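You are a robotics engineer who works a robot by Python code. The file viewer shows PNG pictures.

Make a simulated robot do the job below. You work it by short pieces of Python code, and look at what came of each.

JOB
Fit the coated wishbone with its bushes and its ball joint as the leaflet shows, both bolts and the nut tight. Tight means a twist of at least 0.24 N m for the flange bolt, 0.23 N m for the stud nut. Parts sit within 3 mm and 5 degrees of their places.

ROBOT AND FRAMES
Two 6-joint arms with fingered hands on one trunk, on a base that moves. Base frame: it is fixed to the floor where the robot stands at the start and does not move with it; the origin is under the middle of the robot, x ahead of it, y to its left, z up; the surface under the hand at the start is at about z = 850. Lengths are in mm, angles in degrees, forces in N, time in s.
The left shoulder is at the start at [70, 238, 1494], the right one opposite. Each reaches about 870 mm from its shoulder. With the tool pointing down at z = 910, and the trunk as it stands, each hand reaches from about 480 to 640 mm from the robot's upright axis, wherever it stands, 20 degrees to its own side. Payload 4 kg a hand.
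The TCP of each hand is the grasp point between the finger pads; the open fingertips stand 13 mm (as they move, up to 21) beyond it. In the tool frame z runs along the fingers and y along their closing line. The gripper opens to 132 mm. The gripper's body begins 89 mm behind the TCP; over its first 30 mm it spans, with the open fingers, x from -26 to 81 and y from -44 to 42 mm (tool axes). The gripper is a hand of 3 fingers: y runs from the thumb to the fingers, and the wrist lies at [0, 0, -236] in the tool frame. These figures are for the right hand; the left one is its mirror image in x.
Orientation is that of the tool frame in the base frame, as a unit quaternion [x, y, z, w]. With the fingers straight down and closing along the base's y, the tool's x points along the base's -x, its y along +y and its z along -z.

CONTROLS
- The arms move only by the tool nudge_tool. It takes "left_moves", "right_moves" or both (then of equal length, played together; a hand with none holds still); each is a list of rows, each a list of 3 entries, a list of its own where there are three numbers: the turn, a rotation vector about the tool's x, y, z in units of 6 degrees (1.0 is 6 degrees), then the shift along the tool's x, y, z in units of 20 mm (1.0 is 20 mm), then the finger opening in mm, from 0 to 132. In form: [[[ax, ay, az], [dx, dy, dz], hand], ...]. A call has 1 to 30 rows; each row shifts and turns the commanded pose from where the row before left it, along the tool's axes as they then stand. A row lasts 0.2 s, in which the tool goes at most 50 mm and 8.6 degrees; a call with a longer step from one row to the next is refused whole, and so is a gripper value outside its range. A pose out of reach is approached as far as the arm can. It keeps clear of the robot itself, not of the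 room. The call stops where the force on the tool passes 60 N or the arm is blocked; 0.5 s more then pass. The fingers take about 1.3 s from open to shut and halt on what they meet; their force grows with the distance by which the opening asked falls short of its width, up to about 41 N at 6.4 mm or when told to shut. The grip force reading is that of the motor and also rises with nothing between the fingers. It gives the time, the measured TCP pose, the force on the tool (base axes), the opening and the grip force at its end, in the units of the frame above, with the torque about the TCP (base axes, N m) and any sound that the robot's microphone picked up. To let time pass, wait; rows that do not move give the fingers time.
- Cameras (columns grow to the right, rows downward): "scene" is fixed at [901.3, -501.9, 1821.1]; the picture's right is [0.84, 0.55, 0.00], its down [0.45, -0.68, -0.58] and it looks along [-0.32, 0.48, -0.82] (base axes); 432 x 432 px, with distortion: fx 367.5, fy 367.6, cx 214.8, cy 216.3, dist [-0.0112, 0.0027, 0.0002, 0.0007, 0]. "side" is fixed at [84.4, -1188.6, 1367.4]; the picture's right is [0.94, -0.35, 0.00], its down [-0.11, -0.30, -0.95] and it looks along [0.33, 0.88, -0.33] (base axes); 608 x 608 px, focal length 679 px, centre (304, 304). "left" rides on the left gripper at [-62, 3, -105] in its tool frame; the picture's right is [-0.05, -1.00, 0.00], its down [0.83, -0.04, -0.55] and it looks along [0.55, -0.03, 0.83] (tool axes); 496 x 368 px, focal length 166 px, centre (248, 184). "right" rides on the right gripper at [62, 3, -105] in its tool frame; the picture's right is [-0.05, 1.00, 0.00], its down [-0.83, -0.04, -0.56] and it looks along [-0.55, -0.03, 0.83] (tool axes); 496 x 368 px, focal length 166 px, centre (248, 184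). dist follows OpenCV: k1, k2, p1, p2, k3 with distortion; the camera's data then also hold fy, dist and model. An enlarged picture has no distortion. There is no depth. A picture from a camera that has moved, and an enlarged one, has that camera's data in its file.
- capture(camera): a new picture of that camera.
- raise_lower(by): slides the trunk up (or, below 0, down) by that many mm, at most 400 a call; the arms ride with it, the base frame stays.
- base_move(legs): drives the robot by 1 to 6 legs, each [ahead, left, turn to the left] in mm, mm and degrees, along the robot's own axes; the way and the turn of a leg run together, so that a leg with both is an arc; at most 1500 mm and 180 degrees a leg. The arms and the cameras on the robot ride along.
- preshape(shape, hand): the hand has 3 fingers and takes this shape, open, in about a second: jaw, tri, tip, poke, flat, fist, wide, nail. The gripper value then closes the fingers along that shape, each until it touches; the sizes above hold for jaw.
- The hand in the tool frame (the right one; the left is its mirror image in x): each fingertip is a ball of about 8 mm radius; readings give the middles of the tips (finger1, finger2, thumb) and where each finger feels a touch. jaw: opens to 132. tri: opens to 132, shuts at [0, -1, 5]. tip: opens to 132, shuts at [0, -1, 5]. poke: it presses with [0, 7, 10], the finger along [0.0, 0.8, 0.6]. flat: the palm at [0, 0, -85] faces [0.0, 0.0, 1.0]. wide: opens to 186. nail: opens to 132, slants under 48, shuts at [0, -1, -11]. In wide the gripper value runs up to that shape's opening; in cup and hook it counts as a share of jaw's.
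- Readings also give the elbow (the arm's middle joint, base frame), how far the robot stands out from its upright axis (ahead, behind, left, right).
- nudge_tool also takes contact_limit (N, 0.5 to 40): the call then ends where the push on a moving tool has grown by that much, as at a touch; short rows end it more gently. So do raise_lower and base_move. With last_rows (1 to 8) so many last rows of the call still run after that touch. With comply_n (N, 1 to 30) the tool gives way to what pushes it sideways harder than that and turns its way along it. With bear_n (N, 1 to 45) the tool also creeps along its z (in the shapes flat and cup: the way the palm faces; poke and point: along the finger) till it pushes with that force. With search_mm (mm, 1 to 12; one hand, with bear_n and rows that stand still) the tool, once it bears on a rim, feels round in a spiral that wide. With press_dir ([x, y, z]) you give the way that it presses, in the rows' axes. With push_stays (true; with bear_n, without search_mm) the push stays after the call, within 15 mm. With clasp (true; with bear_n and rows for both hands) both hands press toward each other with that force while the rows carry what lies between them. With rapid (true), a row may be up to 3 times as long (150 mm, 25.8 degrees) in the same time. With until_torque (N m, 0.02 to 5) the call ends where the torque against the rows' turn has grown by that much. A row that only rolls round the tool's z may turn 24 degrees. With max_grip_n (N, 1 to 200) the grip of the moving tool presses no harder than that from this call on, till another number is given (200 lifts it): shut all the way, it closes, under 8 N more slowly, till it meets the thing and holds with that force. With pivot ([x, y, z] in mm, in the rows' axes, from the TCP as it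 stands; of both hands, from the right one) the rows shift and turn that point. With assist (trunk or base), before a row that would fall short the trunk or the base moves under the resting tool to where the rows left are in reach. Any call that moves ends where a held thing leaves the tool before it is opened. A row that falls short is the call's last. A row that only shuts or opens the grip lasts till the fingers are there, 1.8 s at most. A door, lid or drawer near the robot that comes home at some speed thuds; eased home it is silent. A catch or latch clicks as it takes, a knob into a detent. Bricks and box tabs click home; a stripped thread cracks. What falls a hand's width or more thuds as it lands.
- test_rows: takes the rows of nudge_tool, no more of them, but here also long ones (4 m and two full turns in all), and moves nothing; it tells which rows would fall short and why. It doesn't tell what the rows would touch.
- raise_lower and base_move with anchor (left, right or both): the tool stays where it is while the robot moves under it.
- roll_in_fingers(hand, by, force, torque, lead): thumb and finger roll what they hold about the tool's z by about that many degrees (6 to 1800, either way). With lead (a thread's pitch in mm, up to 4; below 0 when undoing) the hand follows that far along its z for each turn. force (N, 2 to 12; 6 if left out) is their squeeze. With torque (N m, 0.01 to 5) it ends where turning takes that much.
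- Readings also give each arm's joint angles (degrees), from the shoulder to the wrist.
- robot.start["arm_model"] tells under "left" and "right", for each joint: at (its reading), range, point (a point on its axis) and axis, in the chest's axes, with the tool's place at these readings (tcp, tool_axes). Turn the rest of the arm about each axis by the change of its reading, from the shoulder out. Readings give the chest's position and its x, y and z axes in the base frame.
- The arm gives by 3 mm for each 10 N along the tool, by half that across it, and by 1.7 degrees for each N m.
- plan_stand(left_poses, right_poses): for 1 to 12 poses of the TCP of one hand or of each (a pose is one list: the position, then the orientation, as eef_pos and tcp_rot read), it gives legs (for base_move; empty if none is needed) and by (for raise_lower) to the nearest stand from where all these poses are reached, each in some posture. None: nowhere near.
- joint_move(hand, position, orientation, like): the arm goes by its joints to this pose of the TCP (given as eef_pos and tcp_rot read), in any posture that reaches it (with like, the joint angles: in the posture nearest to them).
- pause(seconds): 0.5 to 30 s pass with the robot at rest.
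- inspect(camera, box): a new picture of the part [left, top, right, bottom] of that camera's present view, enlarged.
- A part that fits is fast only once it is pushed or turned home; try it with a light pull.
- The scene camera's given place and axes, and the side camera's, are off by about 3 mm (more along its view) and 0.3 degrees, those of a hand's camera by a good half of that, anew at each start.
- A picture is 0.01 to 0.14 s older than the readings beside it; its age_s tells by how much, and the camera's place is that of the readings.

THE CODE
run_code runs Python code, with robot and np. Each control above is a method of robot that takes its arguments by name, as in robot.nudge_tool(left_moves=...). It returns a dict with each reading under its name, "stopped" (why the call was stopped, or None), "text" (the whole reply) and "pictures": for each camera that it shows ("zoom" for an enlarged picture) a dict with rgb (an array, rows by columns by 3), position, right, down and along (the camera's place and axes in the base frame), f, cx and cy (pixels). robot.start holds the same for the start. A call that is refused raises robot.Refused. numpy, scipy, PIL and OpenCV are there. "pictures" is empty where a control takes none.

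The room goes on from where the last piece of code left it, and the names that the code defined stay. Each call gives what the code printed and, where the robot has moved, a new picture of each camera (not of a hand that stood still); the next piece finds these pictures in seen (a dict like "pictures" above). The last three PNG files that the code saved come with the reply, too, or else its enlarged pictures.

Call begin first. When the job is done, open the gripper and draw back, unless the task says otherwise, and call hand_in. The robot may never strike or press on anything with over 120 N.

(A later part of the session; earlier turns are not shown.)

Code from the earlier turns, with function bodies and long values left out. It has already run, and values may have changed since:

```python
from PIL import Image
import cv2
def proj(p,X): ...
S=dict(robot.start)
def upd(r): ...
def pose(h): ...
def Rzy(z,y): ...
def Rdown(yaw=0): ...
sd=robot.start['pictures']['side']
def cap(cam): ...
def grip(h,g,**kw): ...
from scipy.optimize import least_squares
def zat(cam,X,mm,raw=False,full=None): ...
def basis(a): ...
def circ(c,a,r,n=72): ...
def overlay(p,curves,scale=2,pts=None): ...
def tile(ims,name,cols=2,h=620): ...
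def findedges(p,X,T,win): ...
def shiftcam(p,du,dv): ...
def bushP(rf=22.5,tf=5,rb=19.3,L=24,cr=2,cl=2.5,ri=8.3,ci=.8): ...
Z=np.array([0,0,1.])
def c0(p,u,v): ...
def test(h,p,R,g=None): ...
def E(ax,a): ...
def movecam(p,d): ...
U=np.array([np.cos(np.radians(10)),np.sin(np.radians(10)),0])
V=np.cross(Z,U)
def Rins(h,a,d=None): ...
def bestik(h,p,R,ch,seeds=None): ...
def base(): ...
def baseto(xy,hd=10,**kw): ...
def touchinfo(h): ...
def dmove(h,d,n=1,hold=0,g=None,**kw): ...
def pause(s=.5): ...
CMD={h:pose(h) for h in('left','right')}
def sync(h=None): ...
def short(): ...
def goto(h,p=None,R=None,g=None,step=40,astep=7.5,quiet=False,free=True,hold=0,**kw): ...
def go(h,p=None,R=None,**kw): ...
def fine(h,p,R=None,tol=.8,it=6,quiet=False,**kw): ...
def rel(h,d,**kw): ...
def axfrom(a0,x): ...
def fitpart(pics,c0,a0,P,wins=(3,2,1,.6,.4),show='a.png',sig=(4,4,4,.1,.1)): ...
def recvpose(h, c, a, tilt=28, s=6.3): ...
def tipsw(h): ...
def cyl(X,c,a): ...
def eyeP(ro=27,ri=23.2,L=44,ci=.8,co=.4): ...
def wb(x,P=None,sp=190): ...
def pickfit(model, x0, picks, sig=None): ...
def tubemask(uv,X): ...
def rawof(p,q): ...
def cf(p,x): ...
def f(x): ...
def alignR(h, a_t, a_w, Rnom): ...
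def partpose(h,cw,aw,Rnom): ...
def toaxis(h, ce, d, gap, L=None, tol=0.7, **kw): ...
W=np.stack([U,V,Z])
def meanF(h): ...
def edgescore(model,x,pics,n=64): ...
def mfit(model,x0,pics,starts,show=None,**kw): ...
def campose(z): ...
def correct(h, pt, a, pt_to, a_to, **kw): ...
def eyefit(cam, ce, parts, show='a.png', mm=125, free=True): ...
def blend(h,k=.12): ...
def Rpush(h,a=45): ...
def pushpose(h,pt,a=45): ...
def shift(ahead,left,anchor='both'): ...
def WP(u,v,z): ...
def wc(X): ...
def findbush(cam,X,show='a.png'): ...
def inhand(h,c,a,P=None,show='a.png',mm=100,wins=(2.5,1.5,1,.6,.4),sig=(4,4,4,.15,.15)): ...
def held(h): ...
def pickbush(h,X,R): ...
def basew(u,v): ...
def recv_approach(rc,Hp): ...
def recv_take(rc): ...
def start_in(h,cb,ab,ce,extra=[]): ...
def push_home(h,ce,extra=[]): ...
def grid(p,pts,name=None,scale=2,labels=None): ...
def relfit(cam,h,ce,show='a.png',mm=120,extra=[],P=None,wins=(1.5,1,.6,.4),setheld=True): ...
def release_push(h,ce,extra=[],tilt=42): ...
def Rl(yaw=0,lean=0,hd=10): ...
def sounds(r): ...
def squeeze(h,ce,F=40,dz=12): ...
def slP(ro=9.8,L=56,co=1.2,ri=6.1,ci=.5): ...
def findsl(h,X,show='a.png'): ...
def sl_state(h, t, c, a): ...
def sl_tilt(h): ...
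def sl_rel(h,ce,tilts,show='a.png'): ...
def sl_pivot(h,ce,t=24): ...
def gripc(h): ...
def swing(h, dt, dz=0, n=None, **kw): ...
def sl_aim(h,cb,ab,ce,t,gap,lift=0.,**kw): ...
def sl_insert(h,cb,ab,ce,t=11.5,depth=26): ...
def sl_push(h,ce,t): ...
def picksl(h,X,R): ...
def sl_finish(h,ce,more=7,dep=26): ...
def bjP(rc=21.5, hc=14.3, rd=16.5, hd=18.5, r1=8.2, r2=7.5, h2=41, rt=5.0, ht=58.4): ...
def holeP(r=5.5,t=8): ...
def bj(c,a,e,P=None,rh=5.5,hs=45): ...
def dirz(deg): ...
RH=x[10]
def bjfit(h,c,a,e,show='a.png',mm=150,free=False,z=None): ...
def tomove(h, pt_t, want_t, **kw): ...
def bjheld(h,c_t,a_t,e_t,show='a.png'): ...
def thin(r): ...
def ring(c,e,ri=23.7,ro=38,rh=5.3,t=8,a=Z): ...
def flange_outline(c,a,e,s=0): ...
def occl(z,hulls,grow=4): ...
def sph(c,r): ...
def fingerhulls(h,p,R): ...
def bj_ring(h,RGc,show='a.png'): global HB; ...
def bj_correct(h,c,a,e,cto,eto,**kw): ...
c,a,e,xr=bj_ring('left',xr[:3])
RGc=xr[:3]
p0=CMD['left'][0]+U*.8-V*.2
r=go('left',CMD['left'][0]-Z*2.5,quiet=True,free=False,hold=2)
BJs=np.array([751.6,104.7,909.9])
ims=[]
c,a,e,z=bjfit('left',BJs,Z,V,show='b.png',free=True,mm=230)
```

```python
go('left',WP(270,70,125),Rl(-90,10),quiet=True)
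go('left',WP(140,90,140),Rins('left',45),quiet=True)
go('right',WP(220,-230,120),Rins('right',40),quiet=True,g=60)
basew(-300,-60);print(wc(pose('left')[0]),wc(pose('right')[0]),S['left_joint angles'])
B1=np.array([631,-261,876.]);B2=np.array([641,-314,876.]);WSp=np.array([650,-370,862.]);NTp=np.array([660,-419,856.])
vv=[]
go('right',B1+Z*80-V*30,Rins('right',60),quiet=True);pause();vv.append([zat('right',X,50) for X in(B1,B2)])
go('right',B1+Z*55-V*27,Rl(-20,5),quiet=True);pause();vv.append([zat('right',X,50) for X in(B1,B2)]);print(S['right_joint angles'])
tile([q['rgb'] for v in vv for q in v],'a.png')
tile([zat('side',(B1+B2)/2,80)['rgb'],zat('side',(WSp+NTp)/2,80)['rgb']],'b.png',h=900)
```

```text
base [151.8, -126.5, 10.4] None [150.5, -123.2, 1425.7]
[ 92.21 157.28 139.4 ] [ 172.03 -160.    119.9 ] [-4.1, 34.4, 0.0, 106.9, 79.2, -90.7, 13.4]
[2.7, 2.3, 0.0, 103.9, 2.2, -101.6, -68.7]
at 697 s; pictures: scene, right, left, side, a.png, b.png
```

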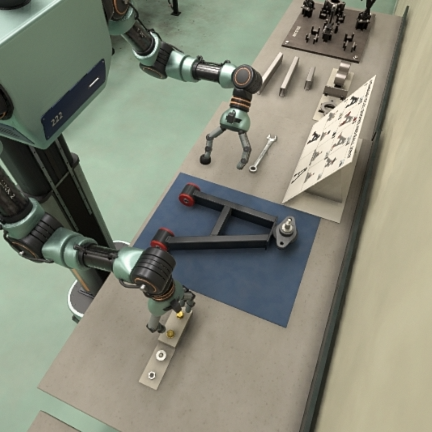

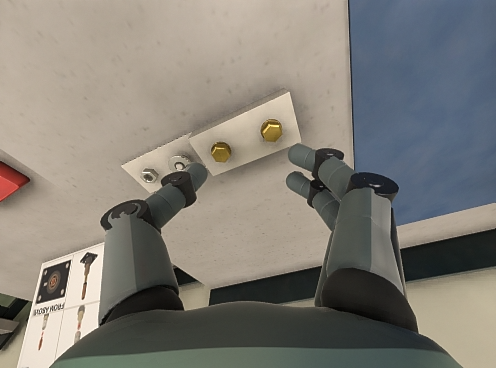

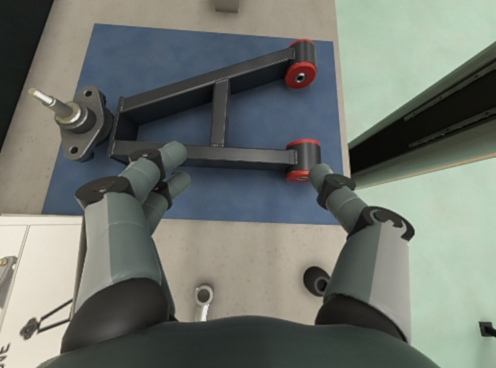

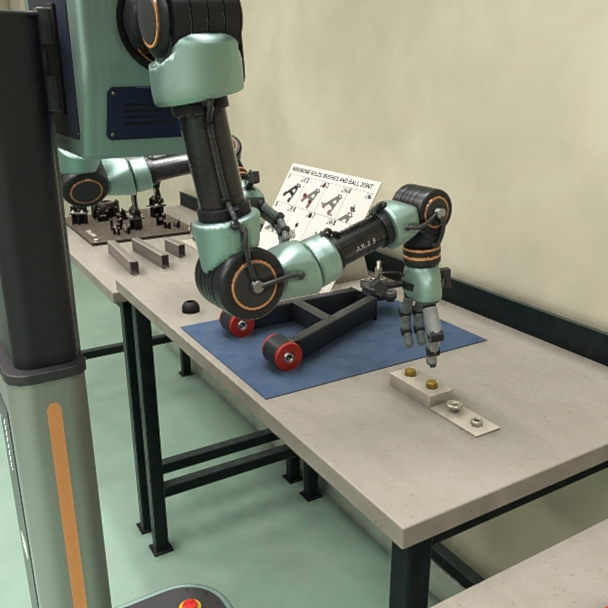

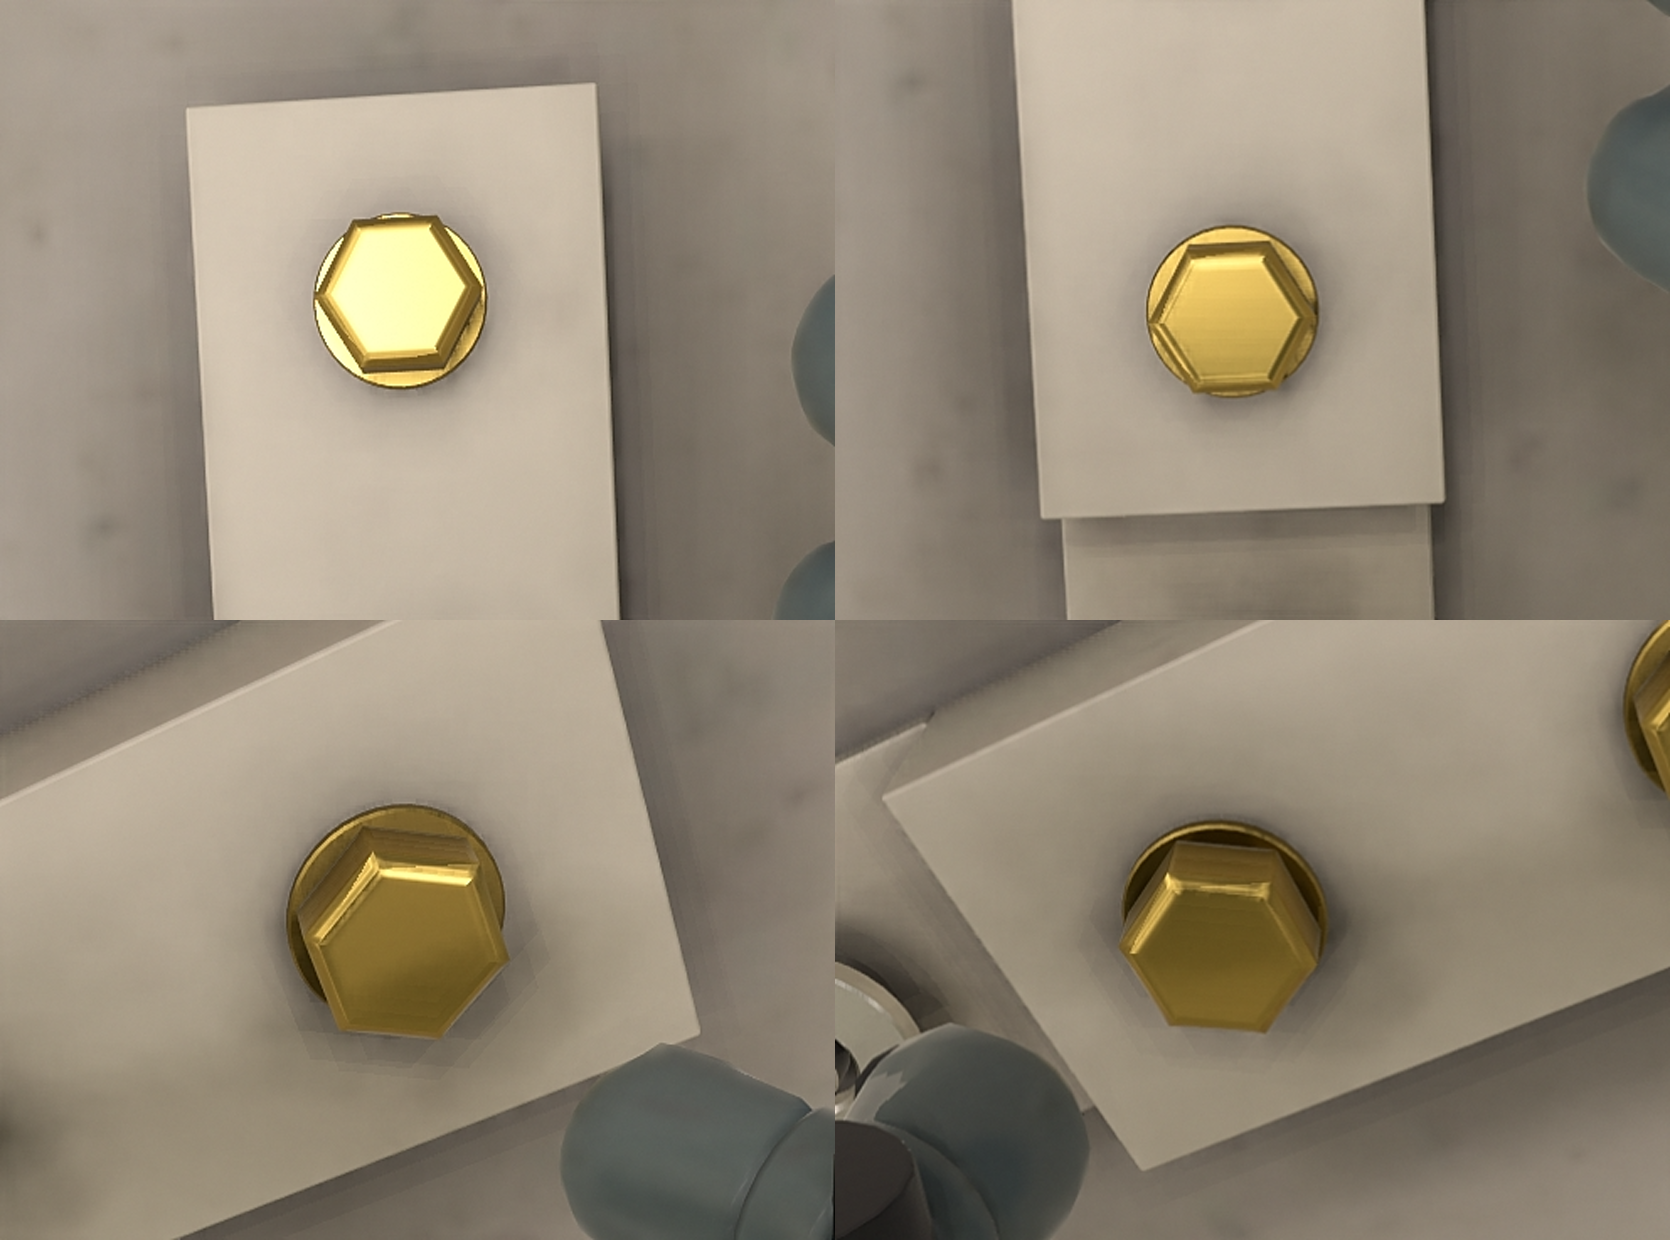

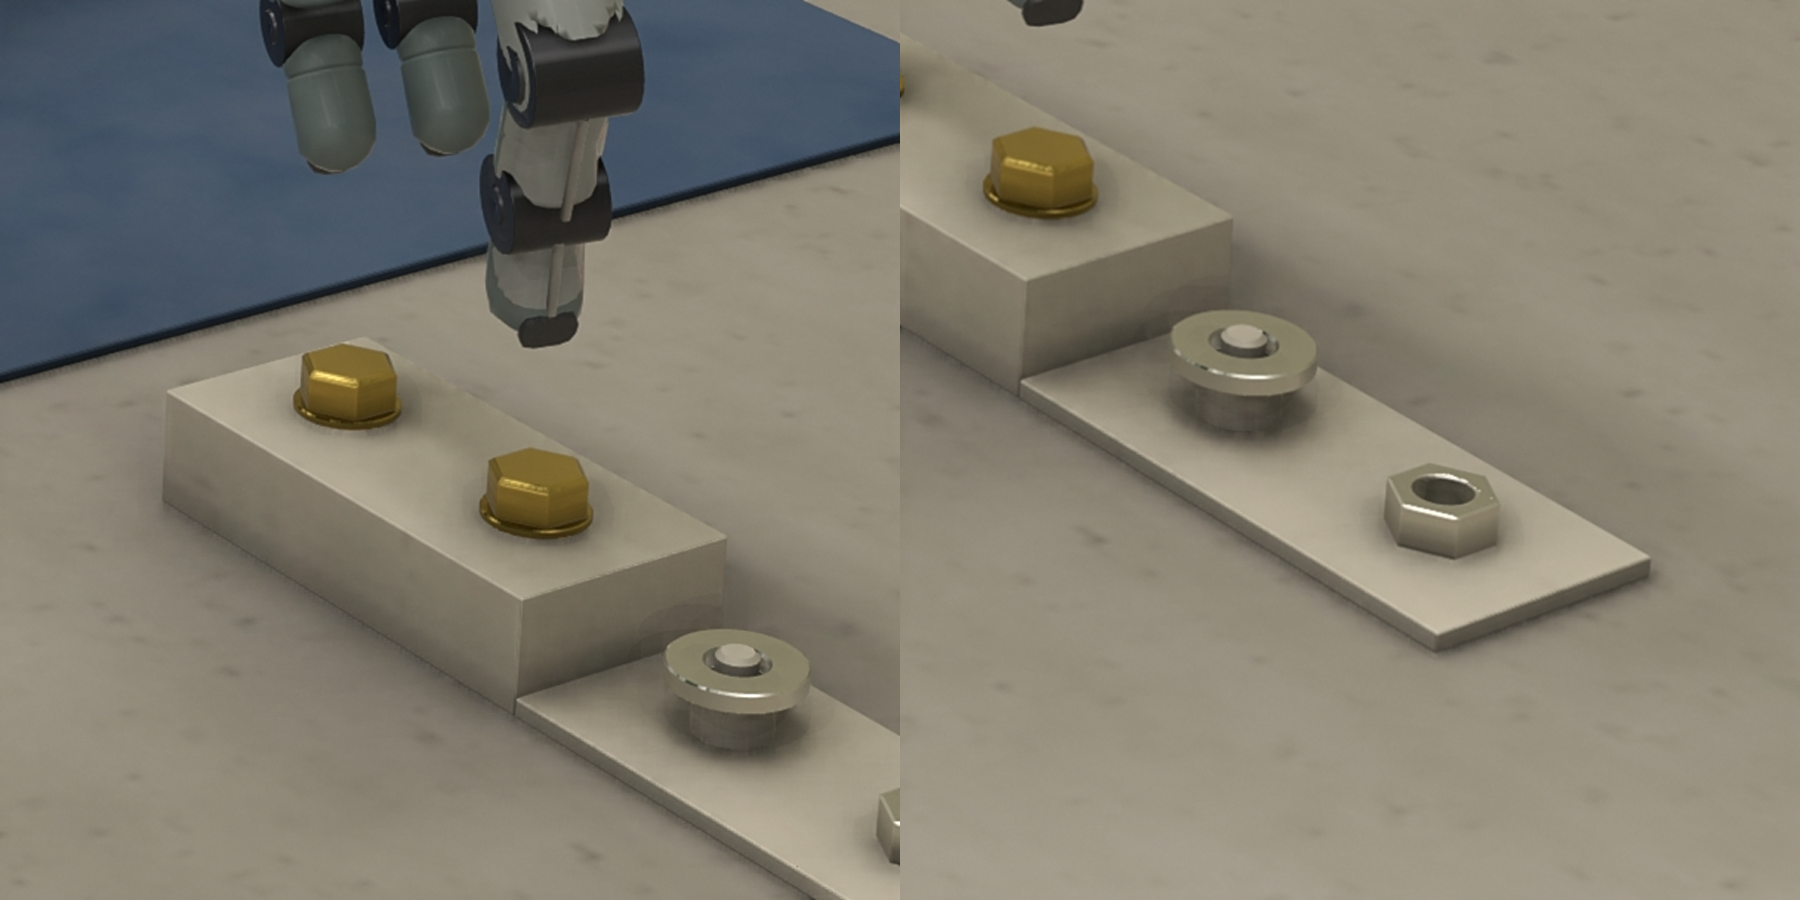

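```python
Pv=WP(170,-290,95);dv=Pv-np.array(sd['position']);dv/=np.linalg.norm(dv)
yv=np.cross(dv,Z);yv/=np.linalg.norm(yv);zv=np.cross(dv,yv)
Rv=Rzy(zv,yv);print(Rv.as_matrix())
go('right',Pv,Rv,quiet=True);print(S['right_joint angles'])
ims=[]
for sh in('tip','nail'):
    upd(robot.preshape(shape=sh,hand='right'))
    for g in(28,14):
        grip('right',g);pause();print(sh,g,S['right_fingertips'],S['right_finger_gap'])
        z=zat('side',Pv-zv*12,80);p,R=pose('right');tp=p+R.apply(S['right_fingertips'])
        im=overlay(z,[circ(t,dv,8,24) for t in tp]+[p],3);ims.append(im[450:1350,350:1450])
tile(ims,'a.png',h=650)
```

```text
[[ 0.49  0.85 -0.18]
 [ 0.8  -0.52 -0.29]
 [-0.34 -0.   -0.94]]
Traceback (most recent call last):
  File "code95", line 5, in <module>
    go('right',Pv,Rv,quiet=True);print(S['right_joint angles'])
    ~~^^^^^^^^^^^^^^^^^^^^^^^^^^
  File "code22", line 29, in go
    if not ok: raise Exception(t)
               ^^^^^^^^^^^^^^^^^^
Exception: right hand would fall short: row 10, 11, 12, 13, 14, 15 (row 10: the arm would meet the robot's body; short by 4.0 mm and 7.0 degrees; the last pose is in reach with the trunk moved by 50.0 mm; with assist the robot looks for a place from which the rows are in reach)
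at 697 s; pictures: scene, side
```

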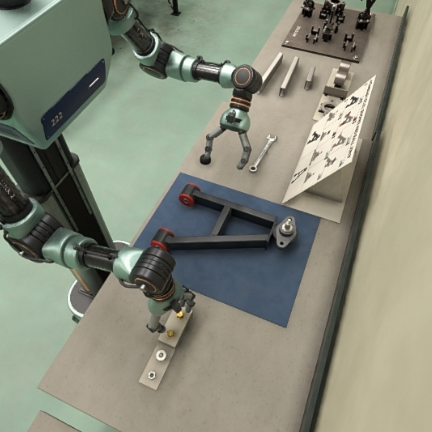

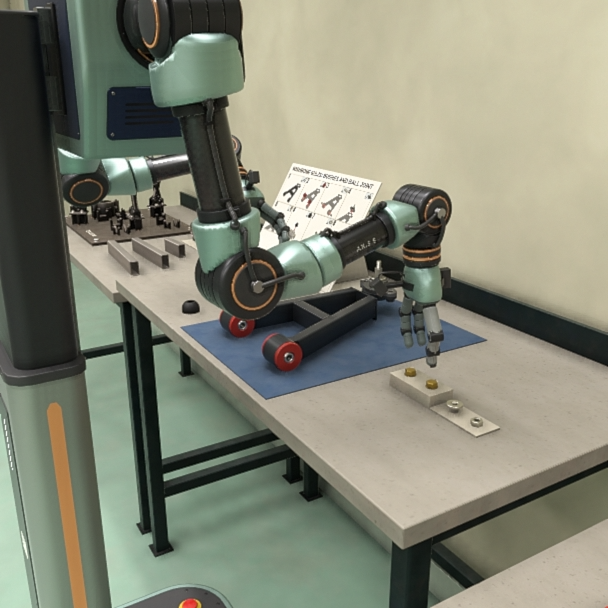

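```python
import inspect as _i
ims=[cap('right'),cap('scene'),cap('side'),cap('left')]
tile([i['rgb'] for i in ims],'a.png')
```

```text
at 697 s; pictures: a.png
```

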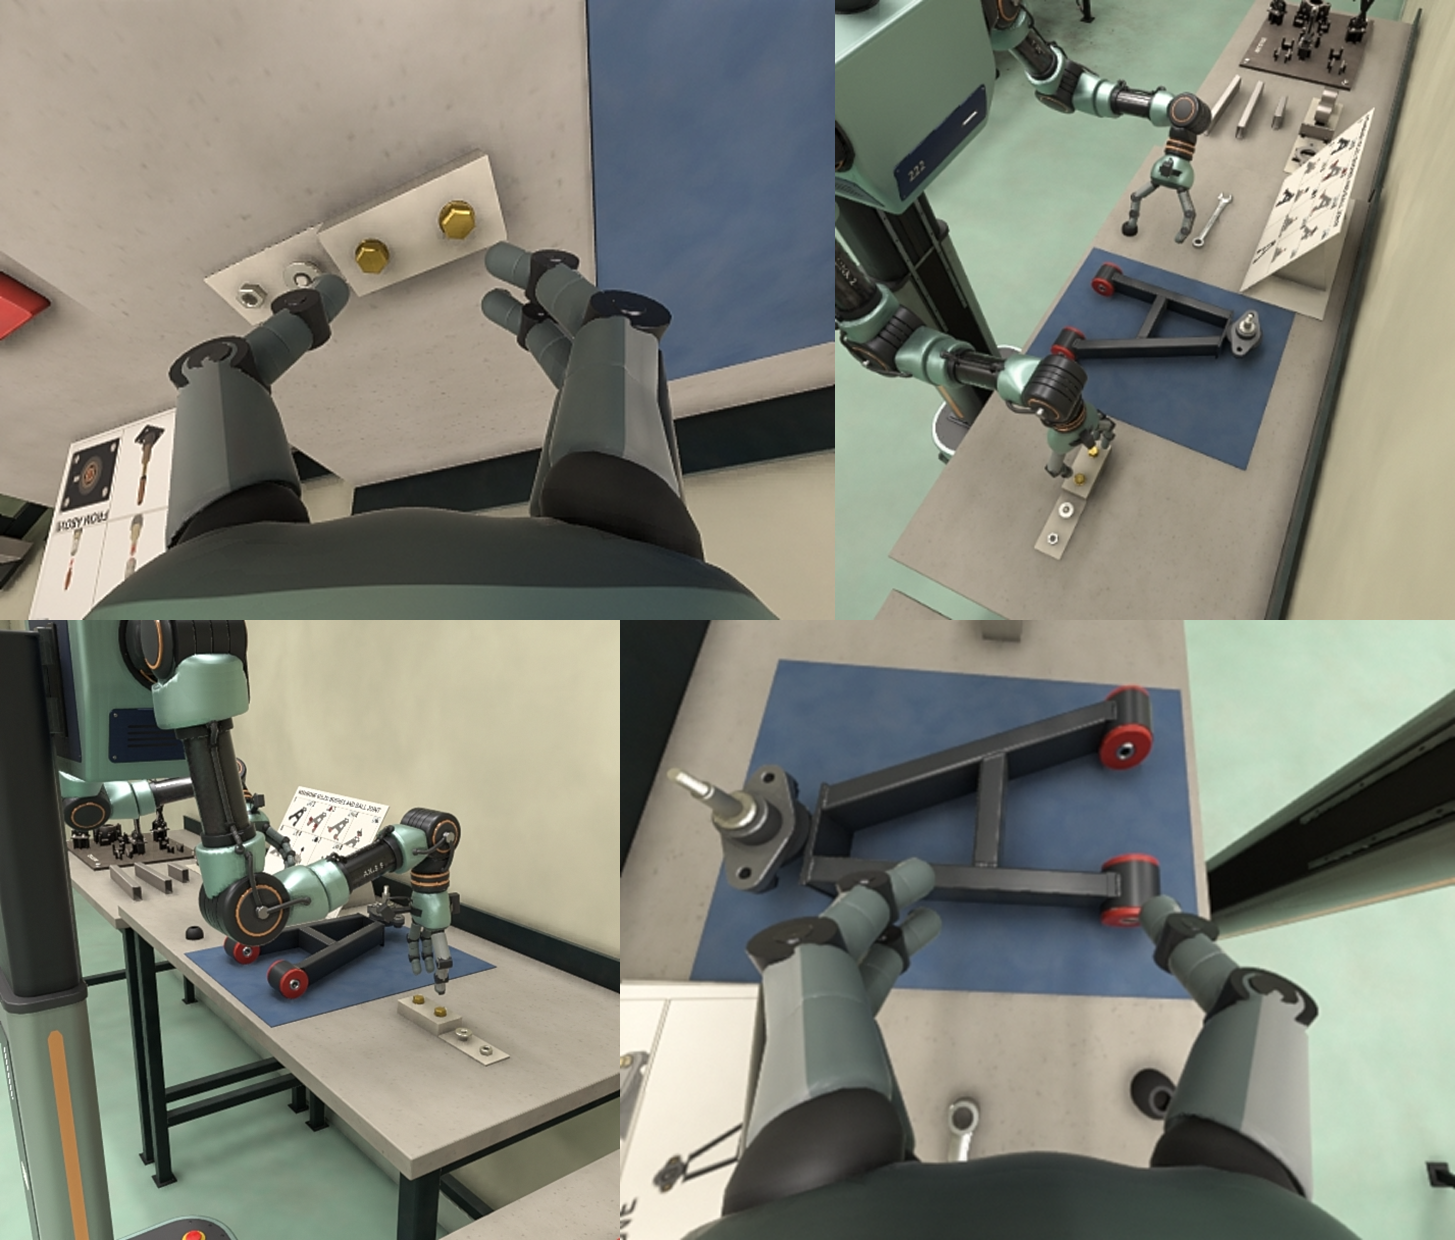

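```python
ims=[]
for shp in ['tip','nail']:
    upd(robot.preshape(shape=shp,hand='right'))
    for g in (30,17):
        grip('right',g); pause(.5)
        print(shp,g,S['right_finger_gap'],S['right_fingertips'])
    p,R=pose('right')
    ims+=[zat('right',p,80)['rgb'],zat('side',p,80)['rgb']]
tile(ims,'a.png')
```

```text
tip 30 30.4 [[12.3, 23.1, 5.7], [-12.8, 22.9, 5.1], [-0.4, -24.0, 3.9]]
tip 17 17.0 [[12.1, 16.1, 5.9], [-11.9, 15.8, 5.0], [-0.5, -17.9, 4.4]]
nail 30 30.6 [[12.0, 22.2, -10.8], [-11.3, 22.9, -11.4], [-0.6, -25.2, -11.9]]
nail 17 16.4 [[12.6, 15.7, -10.3], [-12.3, 16.5, -11.2], [-0.2, -16.8, -12.2]]
at 708 s; pictures: scene, right, side, a.png
```

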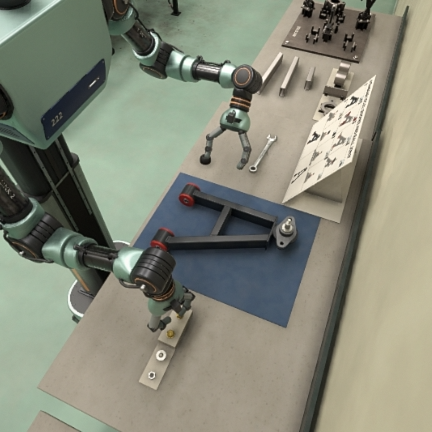

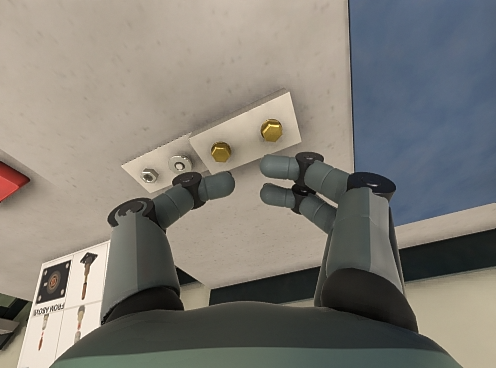

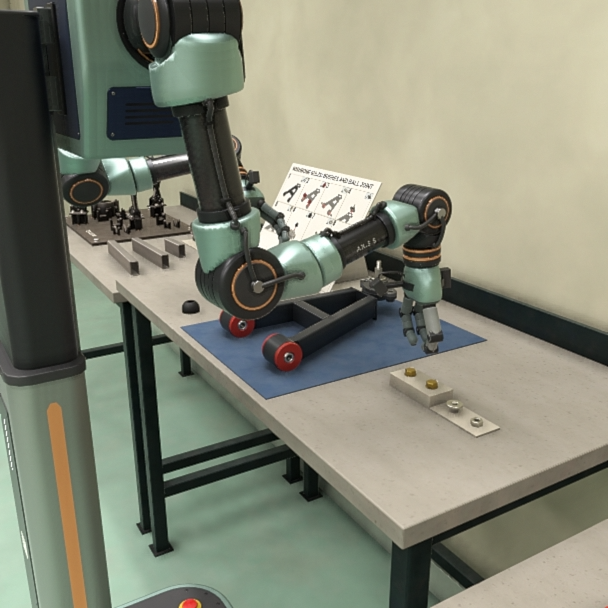

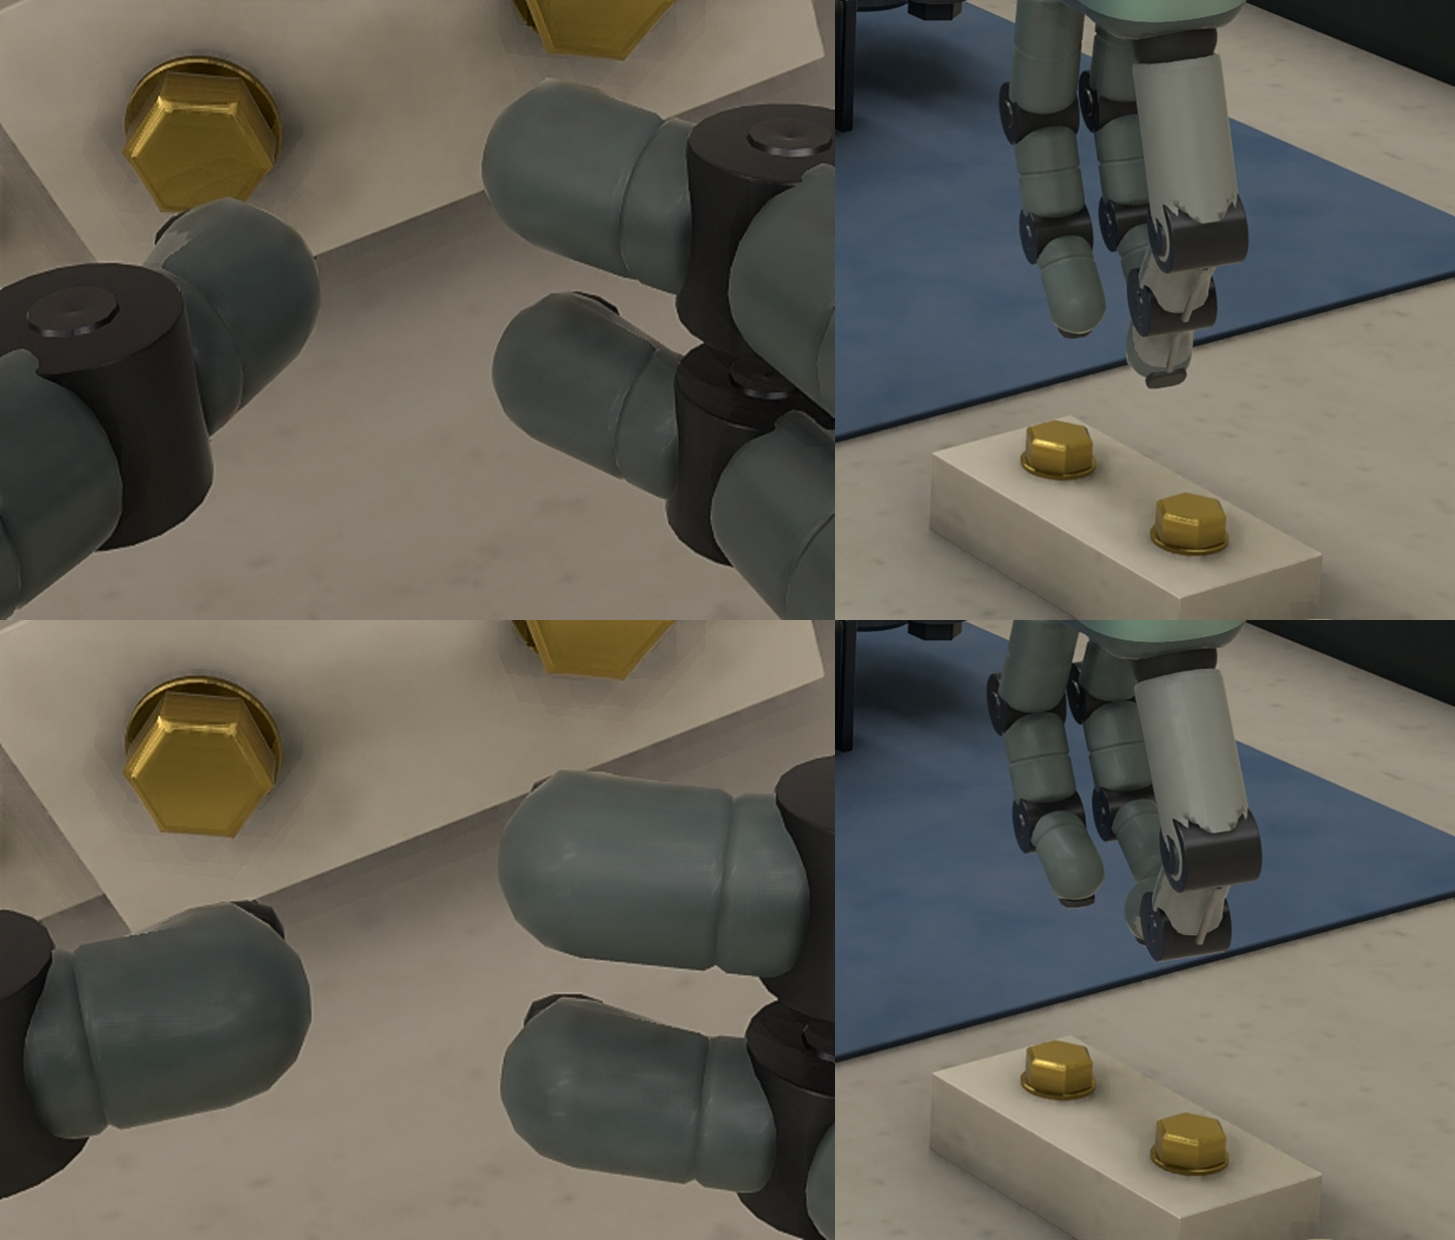

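```python
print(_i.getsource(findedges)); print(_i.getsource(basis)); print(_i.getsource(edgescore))
print(type(vv),len(vv),[type(v) for v in vv], B1,B2)
zs=[zat('right',B1,45),zat('side',B1,45),zat('right',B2,45),zat('side',B2,45)]
tile([z['rgb'] for z in zs],'a.png')
```

```text
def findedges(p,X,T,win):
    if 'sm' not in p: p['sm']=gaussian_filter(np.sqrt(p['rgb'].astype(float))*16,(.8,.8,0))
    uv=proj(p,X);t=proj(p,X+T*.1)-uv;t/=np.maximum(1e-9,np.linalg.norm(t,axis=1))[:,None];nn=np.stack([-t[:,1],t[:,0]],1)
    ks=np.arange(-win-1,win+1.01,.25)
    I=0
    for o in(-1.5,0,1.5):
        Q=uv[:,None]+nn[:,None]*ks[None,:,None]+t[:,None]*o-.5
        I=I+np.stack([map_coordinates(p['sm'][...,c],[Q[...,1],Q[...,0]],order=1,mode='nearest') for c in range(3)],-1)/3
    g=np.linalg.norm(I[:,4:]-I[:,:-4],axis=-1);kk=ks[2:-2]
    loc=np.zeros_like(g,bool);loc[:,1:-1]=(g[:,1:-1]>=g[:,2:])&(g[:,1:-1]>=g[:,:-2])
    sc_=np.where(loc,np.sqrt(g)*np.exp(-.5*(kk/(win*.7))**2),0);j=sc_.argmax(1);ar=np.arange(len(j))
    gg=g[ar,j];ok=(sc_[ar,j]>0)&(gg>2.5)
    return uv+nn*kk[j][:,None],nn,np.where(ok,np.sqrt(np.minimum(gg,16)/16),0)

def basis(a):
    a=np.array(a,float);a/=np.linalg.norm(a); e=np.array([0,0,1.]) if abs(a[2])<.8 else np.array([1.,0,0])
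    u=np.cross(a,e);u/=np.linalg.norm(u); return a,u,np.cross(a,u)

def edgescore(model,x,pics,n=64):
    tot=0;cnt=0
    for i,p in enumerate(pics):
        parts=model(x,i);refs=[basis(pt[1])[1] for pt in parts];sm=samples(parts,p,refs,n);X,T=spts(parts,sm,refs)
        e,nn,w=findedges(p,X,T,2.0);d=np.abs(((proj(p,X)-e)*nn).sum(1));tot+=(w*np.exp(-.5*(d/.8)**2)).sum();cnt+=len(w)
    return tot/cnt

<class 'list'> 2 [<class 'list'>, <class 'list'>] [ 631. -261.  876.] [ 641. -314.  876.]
at 708 s; pictures: a.png
```

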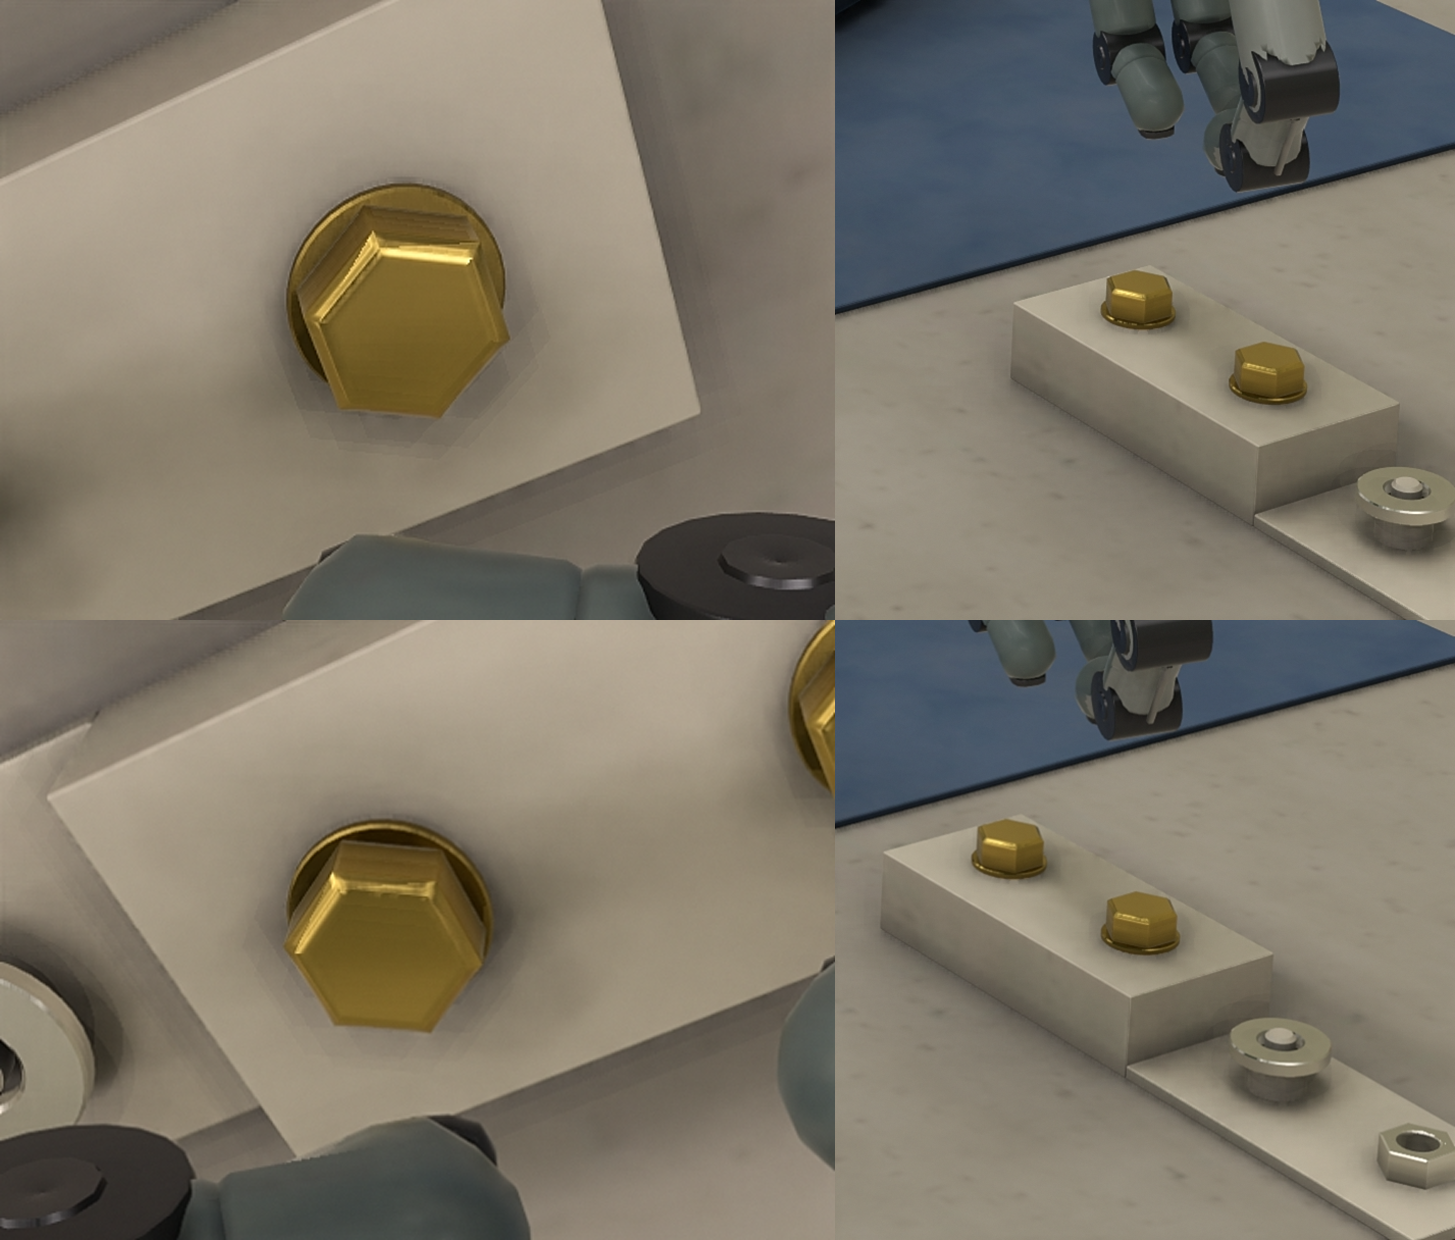

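```python
def hexpts(c,a,e,AF,s,n=8):
    a=a/np.linalg.norm(a);e=e-a*(e@a);e/=np.linalg.norm(e);f=np.cross(a,e);r=AF/np.sqrt(3)
    K=np.array([c+a*s+r*(np.cos(t)*e+np.sin(t)*f) for t in np.radians(np.arange(7)*60+30)])  # e is a flat's normal
    t=(np.arange(n)+.5)/n*.8+.1
    X=np.vstack([K[i]+np.outer(t,K[i+1]-K[i]) for i in range(6)]);T=np.vstack([np.tile((K[i+1]-K[i])/r,(n,1)) for i in range(6)])
    return X,T,K[:6]
def cirpts(c,a,e,r,s,n=48):
    e=e-a*(e@a);e/=np.linalg.norm(e);f=np.cross(a,e);t=np.arange(n)*2*np.pi/n
    return c+a*s+r*(np.outer(np.cos(t),e)+np.outer(np.sin(t),f)),np.outer(-np.sin(t),e)+np.outer(np.cos(t),f)
def pieces(c,a,e,spec,cam):
    # spec: list of ('h',AF,s0,s1) / ('c',r,s0,s1); gives samples, tangents, hulls
    a=a/np.linalg.norm(a);XS=[];TS=[];H=[]
    for k,w,s0,s1 in spec:
        if k=='h':
            X0,T0,K0=hexpts(c,a,e,w,s0);X1,T1,K1=hexpts(c,a,e,w,s1)
            t=np.linspace(.2,.8,4);XS+=[X0,X1]+[K0[i]+np.outer(t,K1[i]-K0[i]) for i in range(6)];TS+=[T0,T1,np.tile(a,(24,1))];H.append(np.vstack([K0,K1]))
        else:
            X0,T0=cirpts(c,a,e,w,s0);X1,T1=cirpts(c,a,e,w,s1);XS+=[X0,X1];TS+=[T0,T1];H.append(np.vstack([X0,X1]))
            d=cam-c;d=d-a*(d@a);D=np.linalg.norm(d);d/=D;f=np.cross(a,d);cs=min(.99,w/D);sn=np.sqrt(1-cs*cs);n=max(2,int(abs(s1-s0)/1.0))
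            for sg in(1,-1):
                XS.append(c+np.outer(s0+(np.arange(n)+.5)/n*(s1-s0),a)+w*(cs*d+sg*sn*f));TS.append(np.tile(a,(n,1)))
    return np.vstack(XS),np.vstack(TS),H
def onsil(z,X,H,tol=.7):
    uv=proj(z,X);ok=np.ones(len(X),bool)
    for h in H:
        hl=cv2.convexHull(proj(z,h).astype(np.float32))
        ok&=np.array([cv2.pointPolygonTest(hl,(float(u),float(v)),True)<tol for u,v in uv])
    Hh,Wd=z['rgb'].shape[:2]
    return ok&(uv[:,0]>3)&(uv[:,0]<Wd-3)&(uv[:,1]>3)&(uv[:,1]<Hh-3)
def gfit(model,x0,pics,sig,wins=(2,1.2,.8,.5,.35),masks=None,show=None,starts=None,cols=2):
    # model(x,i)->(c,a,e,spec)
    x0=np.array(x0,float);sig=np.array(sig,float)
    def obs(x,wmm):
        ob=[]
        for i,p in enumerate(pics):
            X,T,H=pieces(*model(x,i),np.array(p['position']));k=onsil(p,X,H)
            if masks and masks[i] is not None: k&=masks[i](proj(p,X),X)
            pm=p['f']/np.mean((X-p['position'])@p['along']);ob.append((k,pm)+findedges(p,X[k],T[k],max(1.5,wmm*pm)))
        return ob
    def res(x,ob): return [((proj(p,pieces(*model(x,i),np.array(p['position']))[0][k])-e)*nn).sum(1)/pm for i,(p,(k,pm,e,nn,w)) in enumerate(zip(pics,ob))]
    best=None
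    for d in (starts if starts is not None else [0]):
        x=x0+d
        for wmm in wins:
            ob=obs(x,wmm);ww=np.concatenate([o[4] for o in ob])
            def f(x):
                r=np.concatenate(res(x,ob))*ww/(wmm*.3);r=np.sign(r)*np.sqrt(np.log1p(r*r))*(wmm*.3)/.4
                return np.r_[r,(x-x0)/sig]
            x=least_squares(f,x,x_scale='jac',max_nfev=10).x
        ob=obs(x,.4);rr=res(x,ob);sc=np.mean(np.concatenate([o[4]*np.exp(-.5*(r/.15)**2) for r,o in zip(rr,ob)]))
        if best is None or sc>best[0]: best=(sc,x,ob,rr)
    sc,x,ob,rr=best
    print('score',round(sc,2),[(round(float(np.median(np.abs(r))),2),len(r)) for r in rr])
    if show: tile([overlay(p,[pieces(*model(x,i),np.array(p['position']))[0][ob[i][0]]]) for i,p in enumerate(pics)],show,cols,620 if len(pics)<=4 else 420)
    return x
ed=lambda d:np.array([np.cos(np.radians(d)),np.sin(np.radians(d)),0.])
print([[ (z['cam'],np.round(z['position'])) for z in v] for v in vv])
pics=[zs[0],zs[2]]
for v in vv: pics+=v
print(len(pics))
# which bolt each picture shows
which=[int(np.argmin([np.linalg.norm(proj(z,B)-np.array(z['rgb'].shape[1::-1])/2) for B in(B1,B2)])) for z in pics];print(which)
def mdl(x,i):
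    j=which[i];return np.array([x[3*j],x[3*j+1],x[6]]),Z,ed(x[3*j+2]),[('h',x[7],x[10],x[8]),('c',x[9],0,x[10])]
x=gfit(mdl,[631,-261,100,641,-314,100,872,17,10.3,10.5,1.3],pics,[3,3,10,3,3,10,3,.5,1,1,.3],wins=(3,2,1.2,.8,.5),show='a.png',cols=3);print(x)
```

```text
[[('right', array([ 638., -289., 1081.])), ('right', array([ 638., -289., 1081.]))], [('right', array([ 566., -275., 1033.])), ('right', array([ 566., -275., 1033.]))]]
6
[0, 1, 0, 1, 0, 1]
score 0.57 [(0.07, 68), (0.14, 68), (0.15, 86), (0.17, 86), (0.1, 68), (0.14, 68)]
[ 630.16 -260.36   98.37  640.9  -315.79   99.77  871.95   16.31    8.85    9.93    1.37]
at 708 s; pictures: a.png
```

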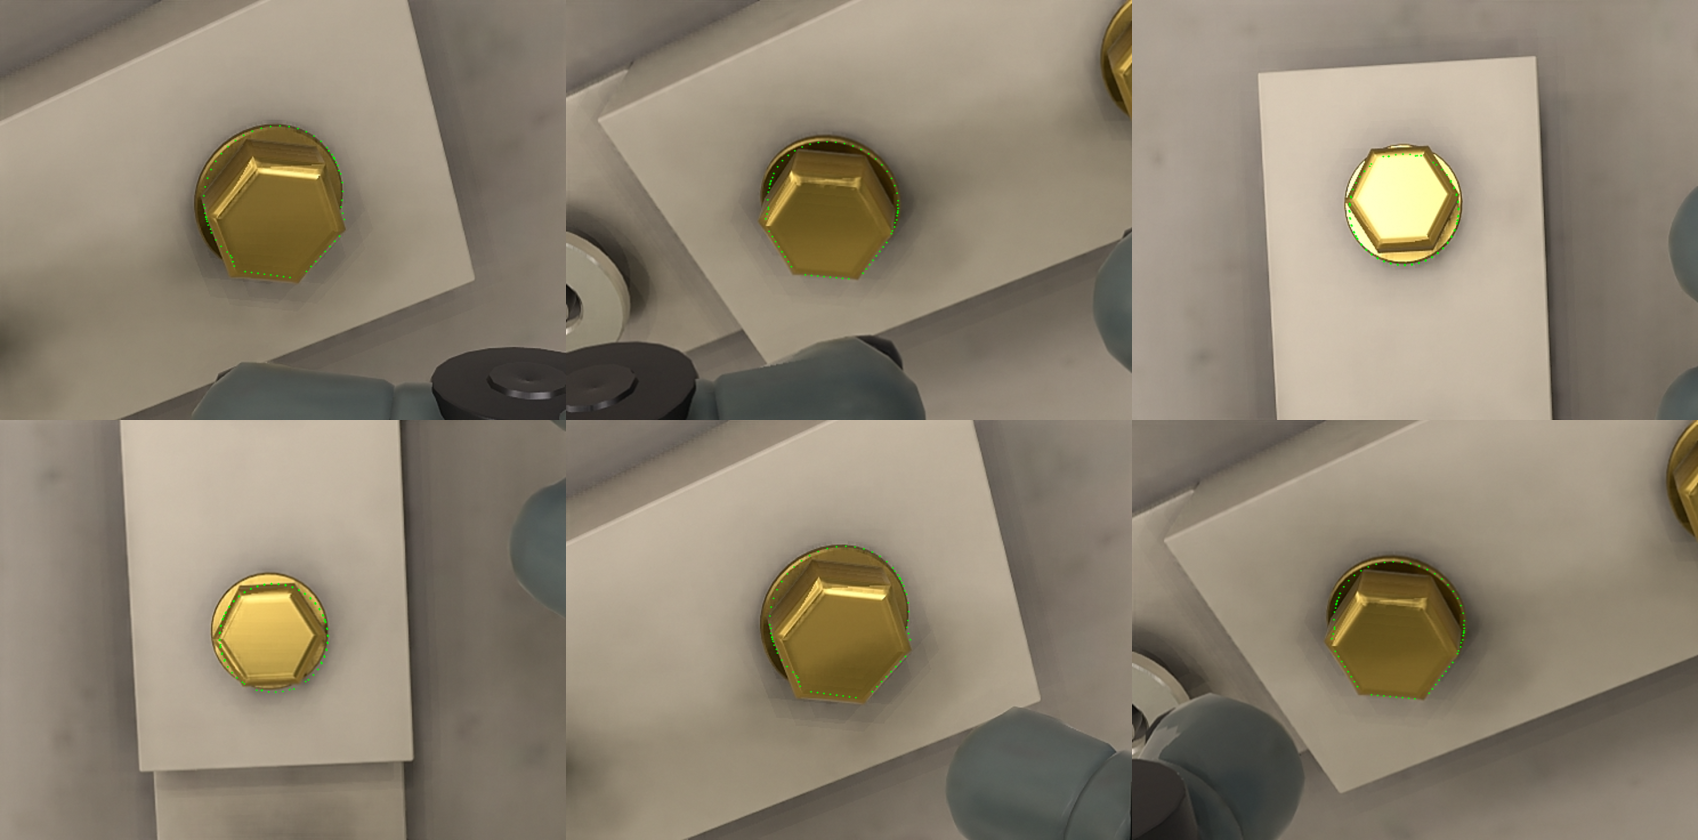

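```python
ims=[]
for z,j in list(zip(pics,which))[:4]:
    B=[B1,B2][j]
    m=lambda x,i:(np.array([x[0],x[1],872.]),Z,ed(x[2]),[('h',x[3],1.3,x[4]),('c',x[5],0,1.3)])
    x=gfit(m,[B[0]-.5,B[1]-.5,99,17.3,9.5,10.7],[z],[3,3,10,1,1,1],wins=(2,1.2,.8,.5),starts=[np.r_[a,b,0,0,0,0] for a in(-1,1) for b in(-1,1)],show='t.png');print(j,x)
    ims.append(np.array(Image.open('t.png')))
tile(ims,'a.png')
```

```text
score 0.89 [(0.05, 68)]
0 [ 630.35 -261.05  100.83   17.1     8.69   10.56]
score 0.81 [(0.05, 67)]
1 [ 641.22 -316.39  100.81   16.39    8.11   10.45]
score 0.82 [(0.04, 88)]
0 [ 629.97 -259.4   101.84   17.09    9.41   10.42]
score 0.84 [(0.07, 85)]
1 [ 640.08 -314.92   96.91   17.1     9.43   10.52]
at 708 s; pictures: t.png, a.png
```

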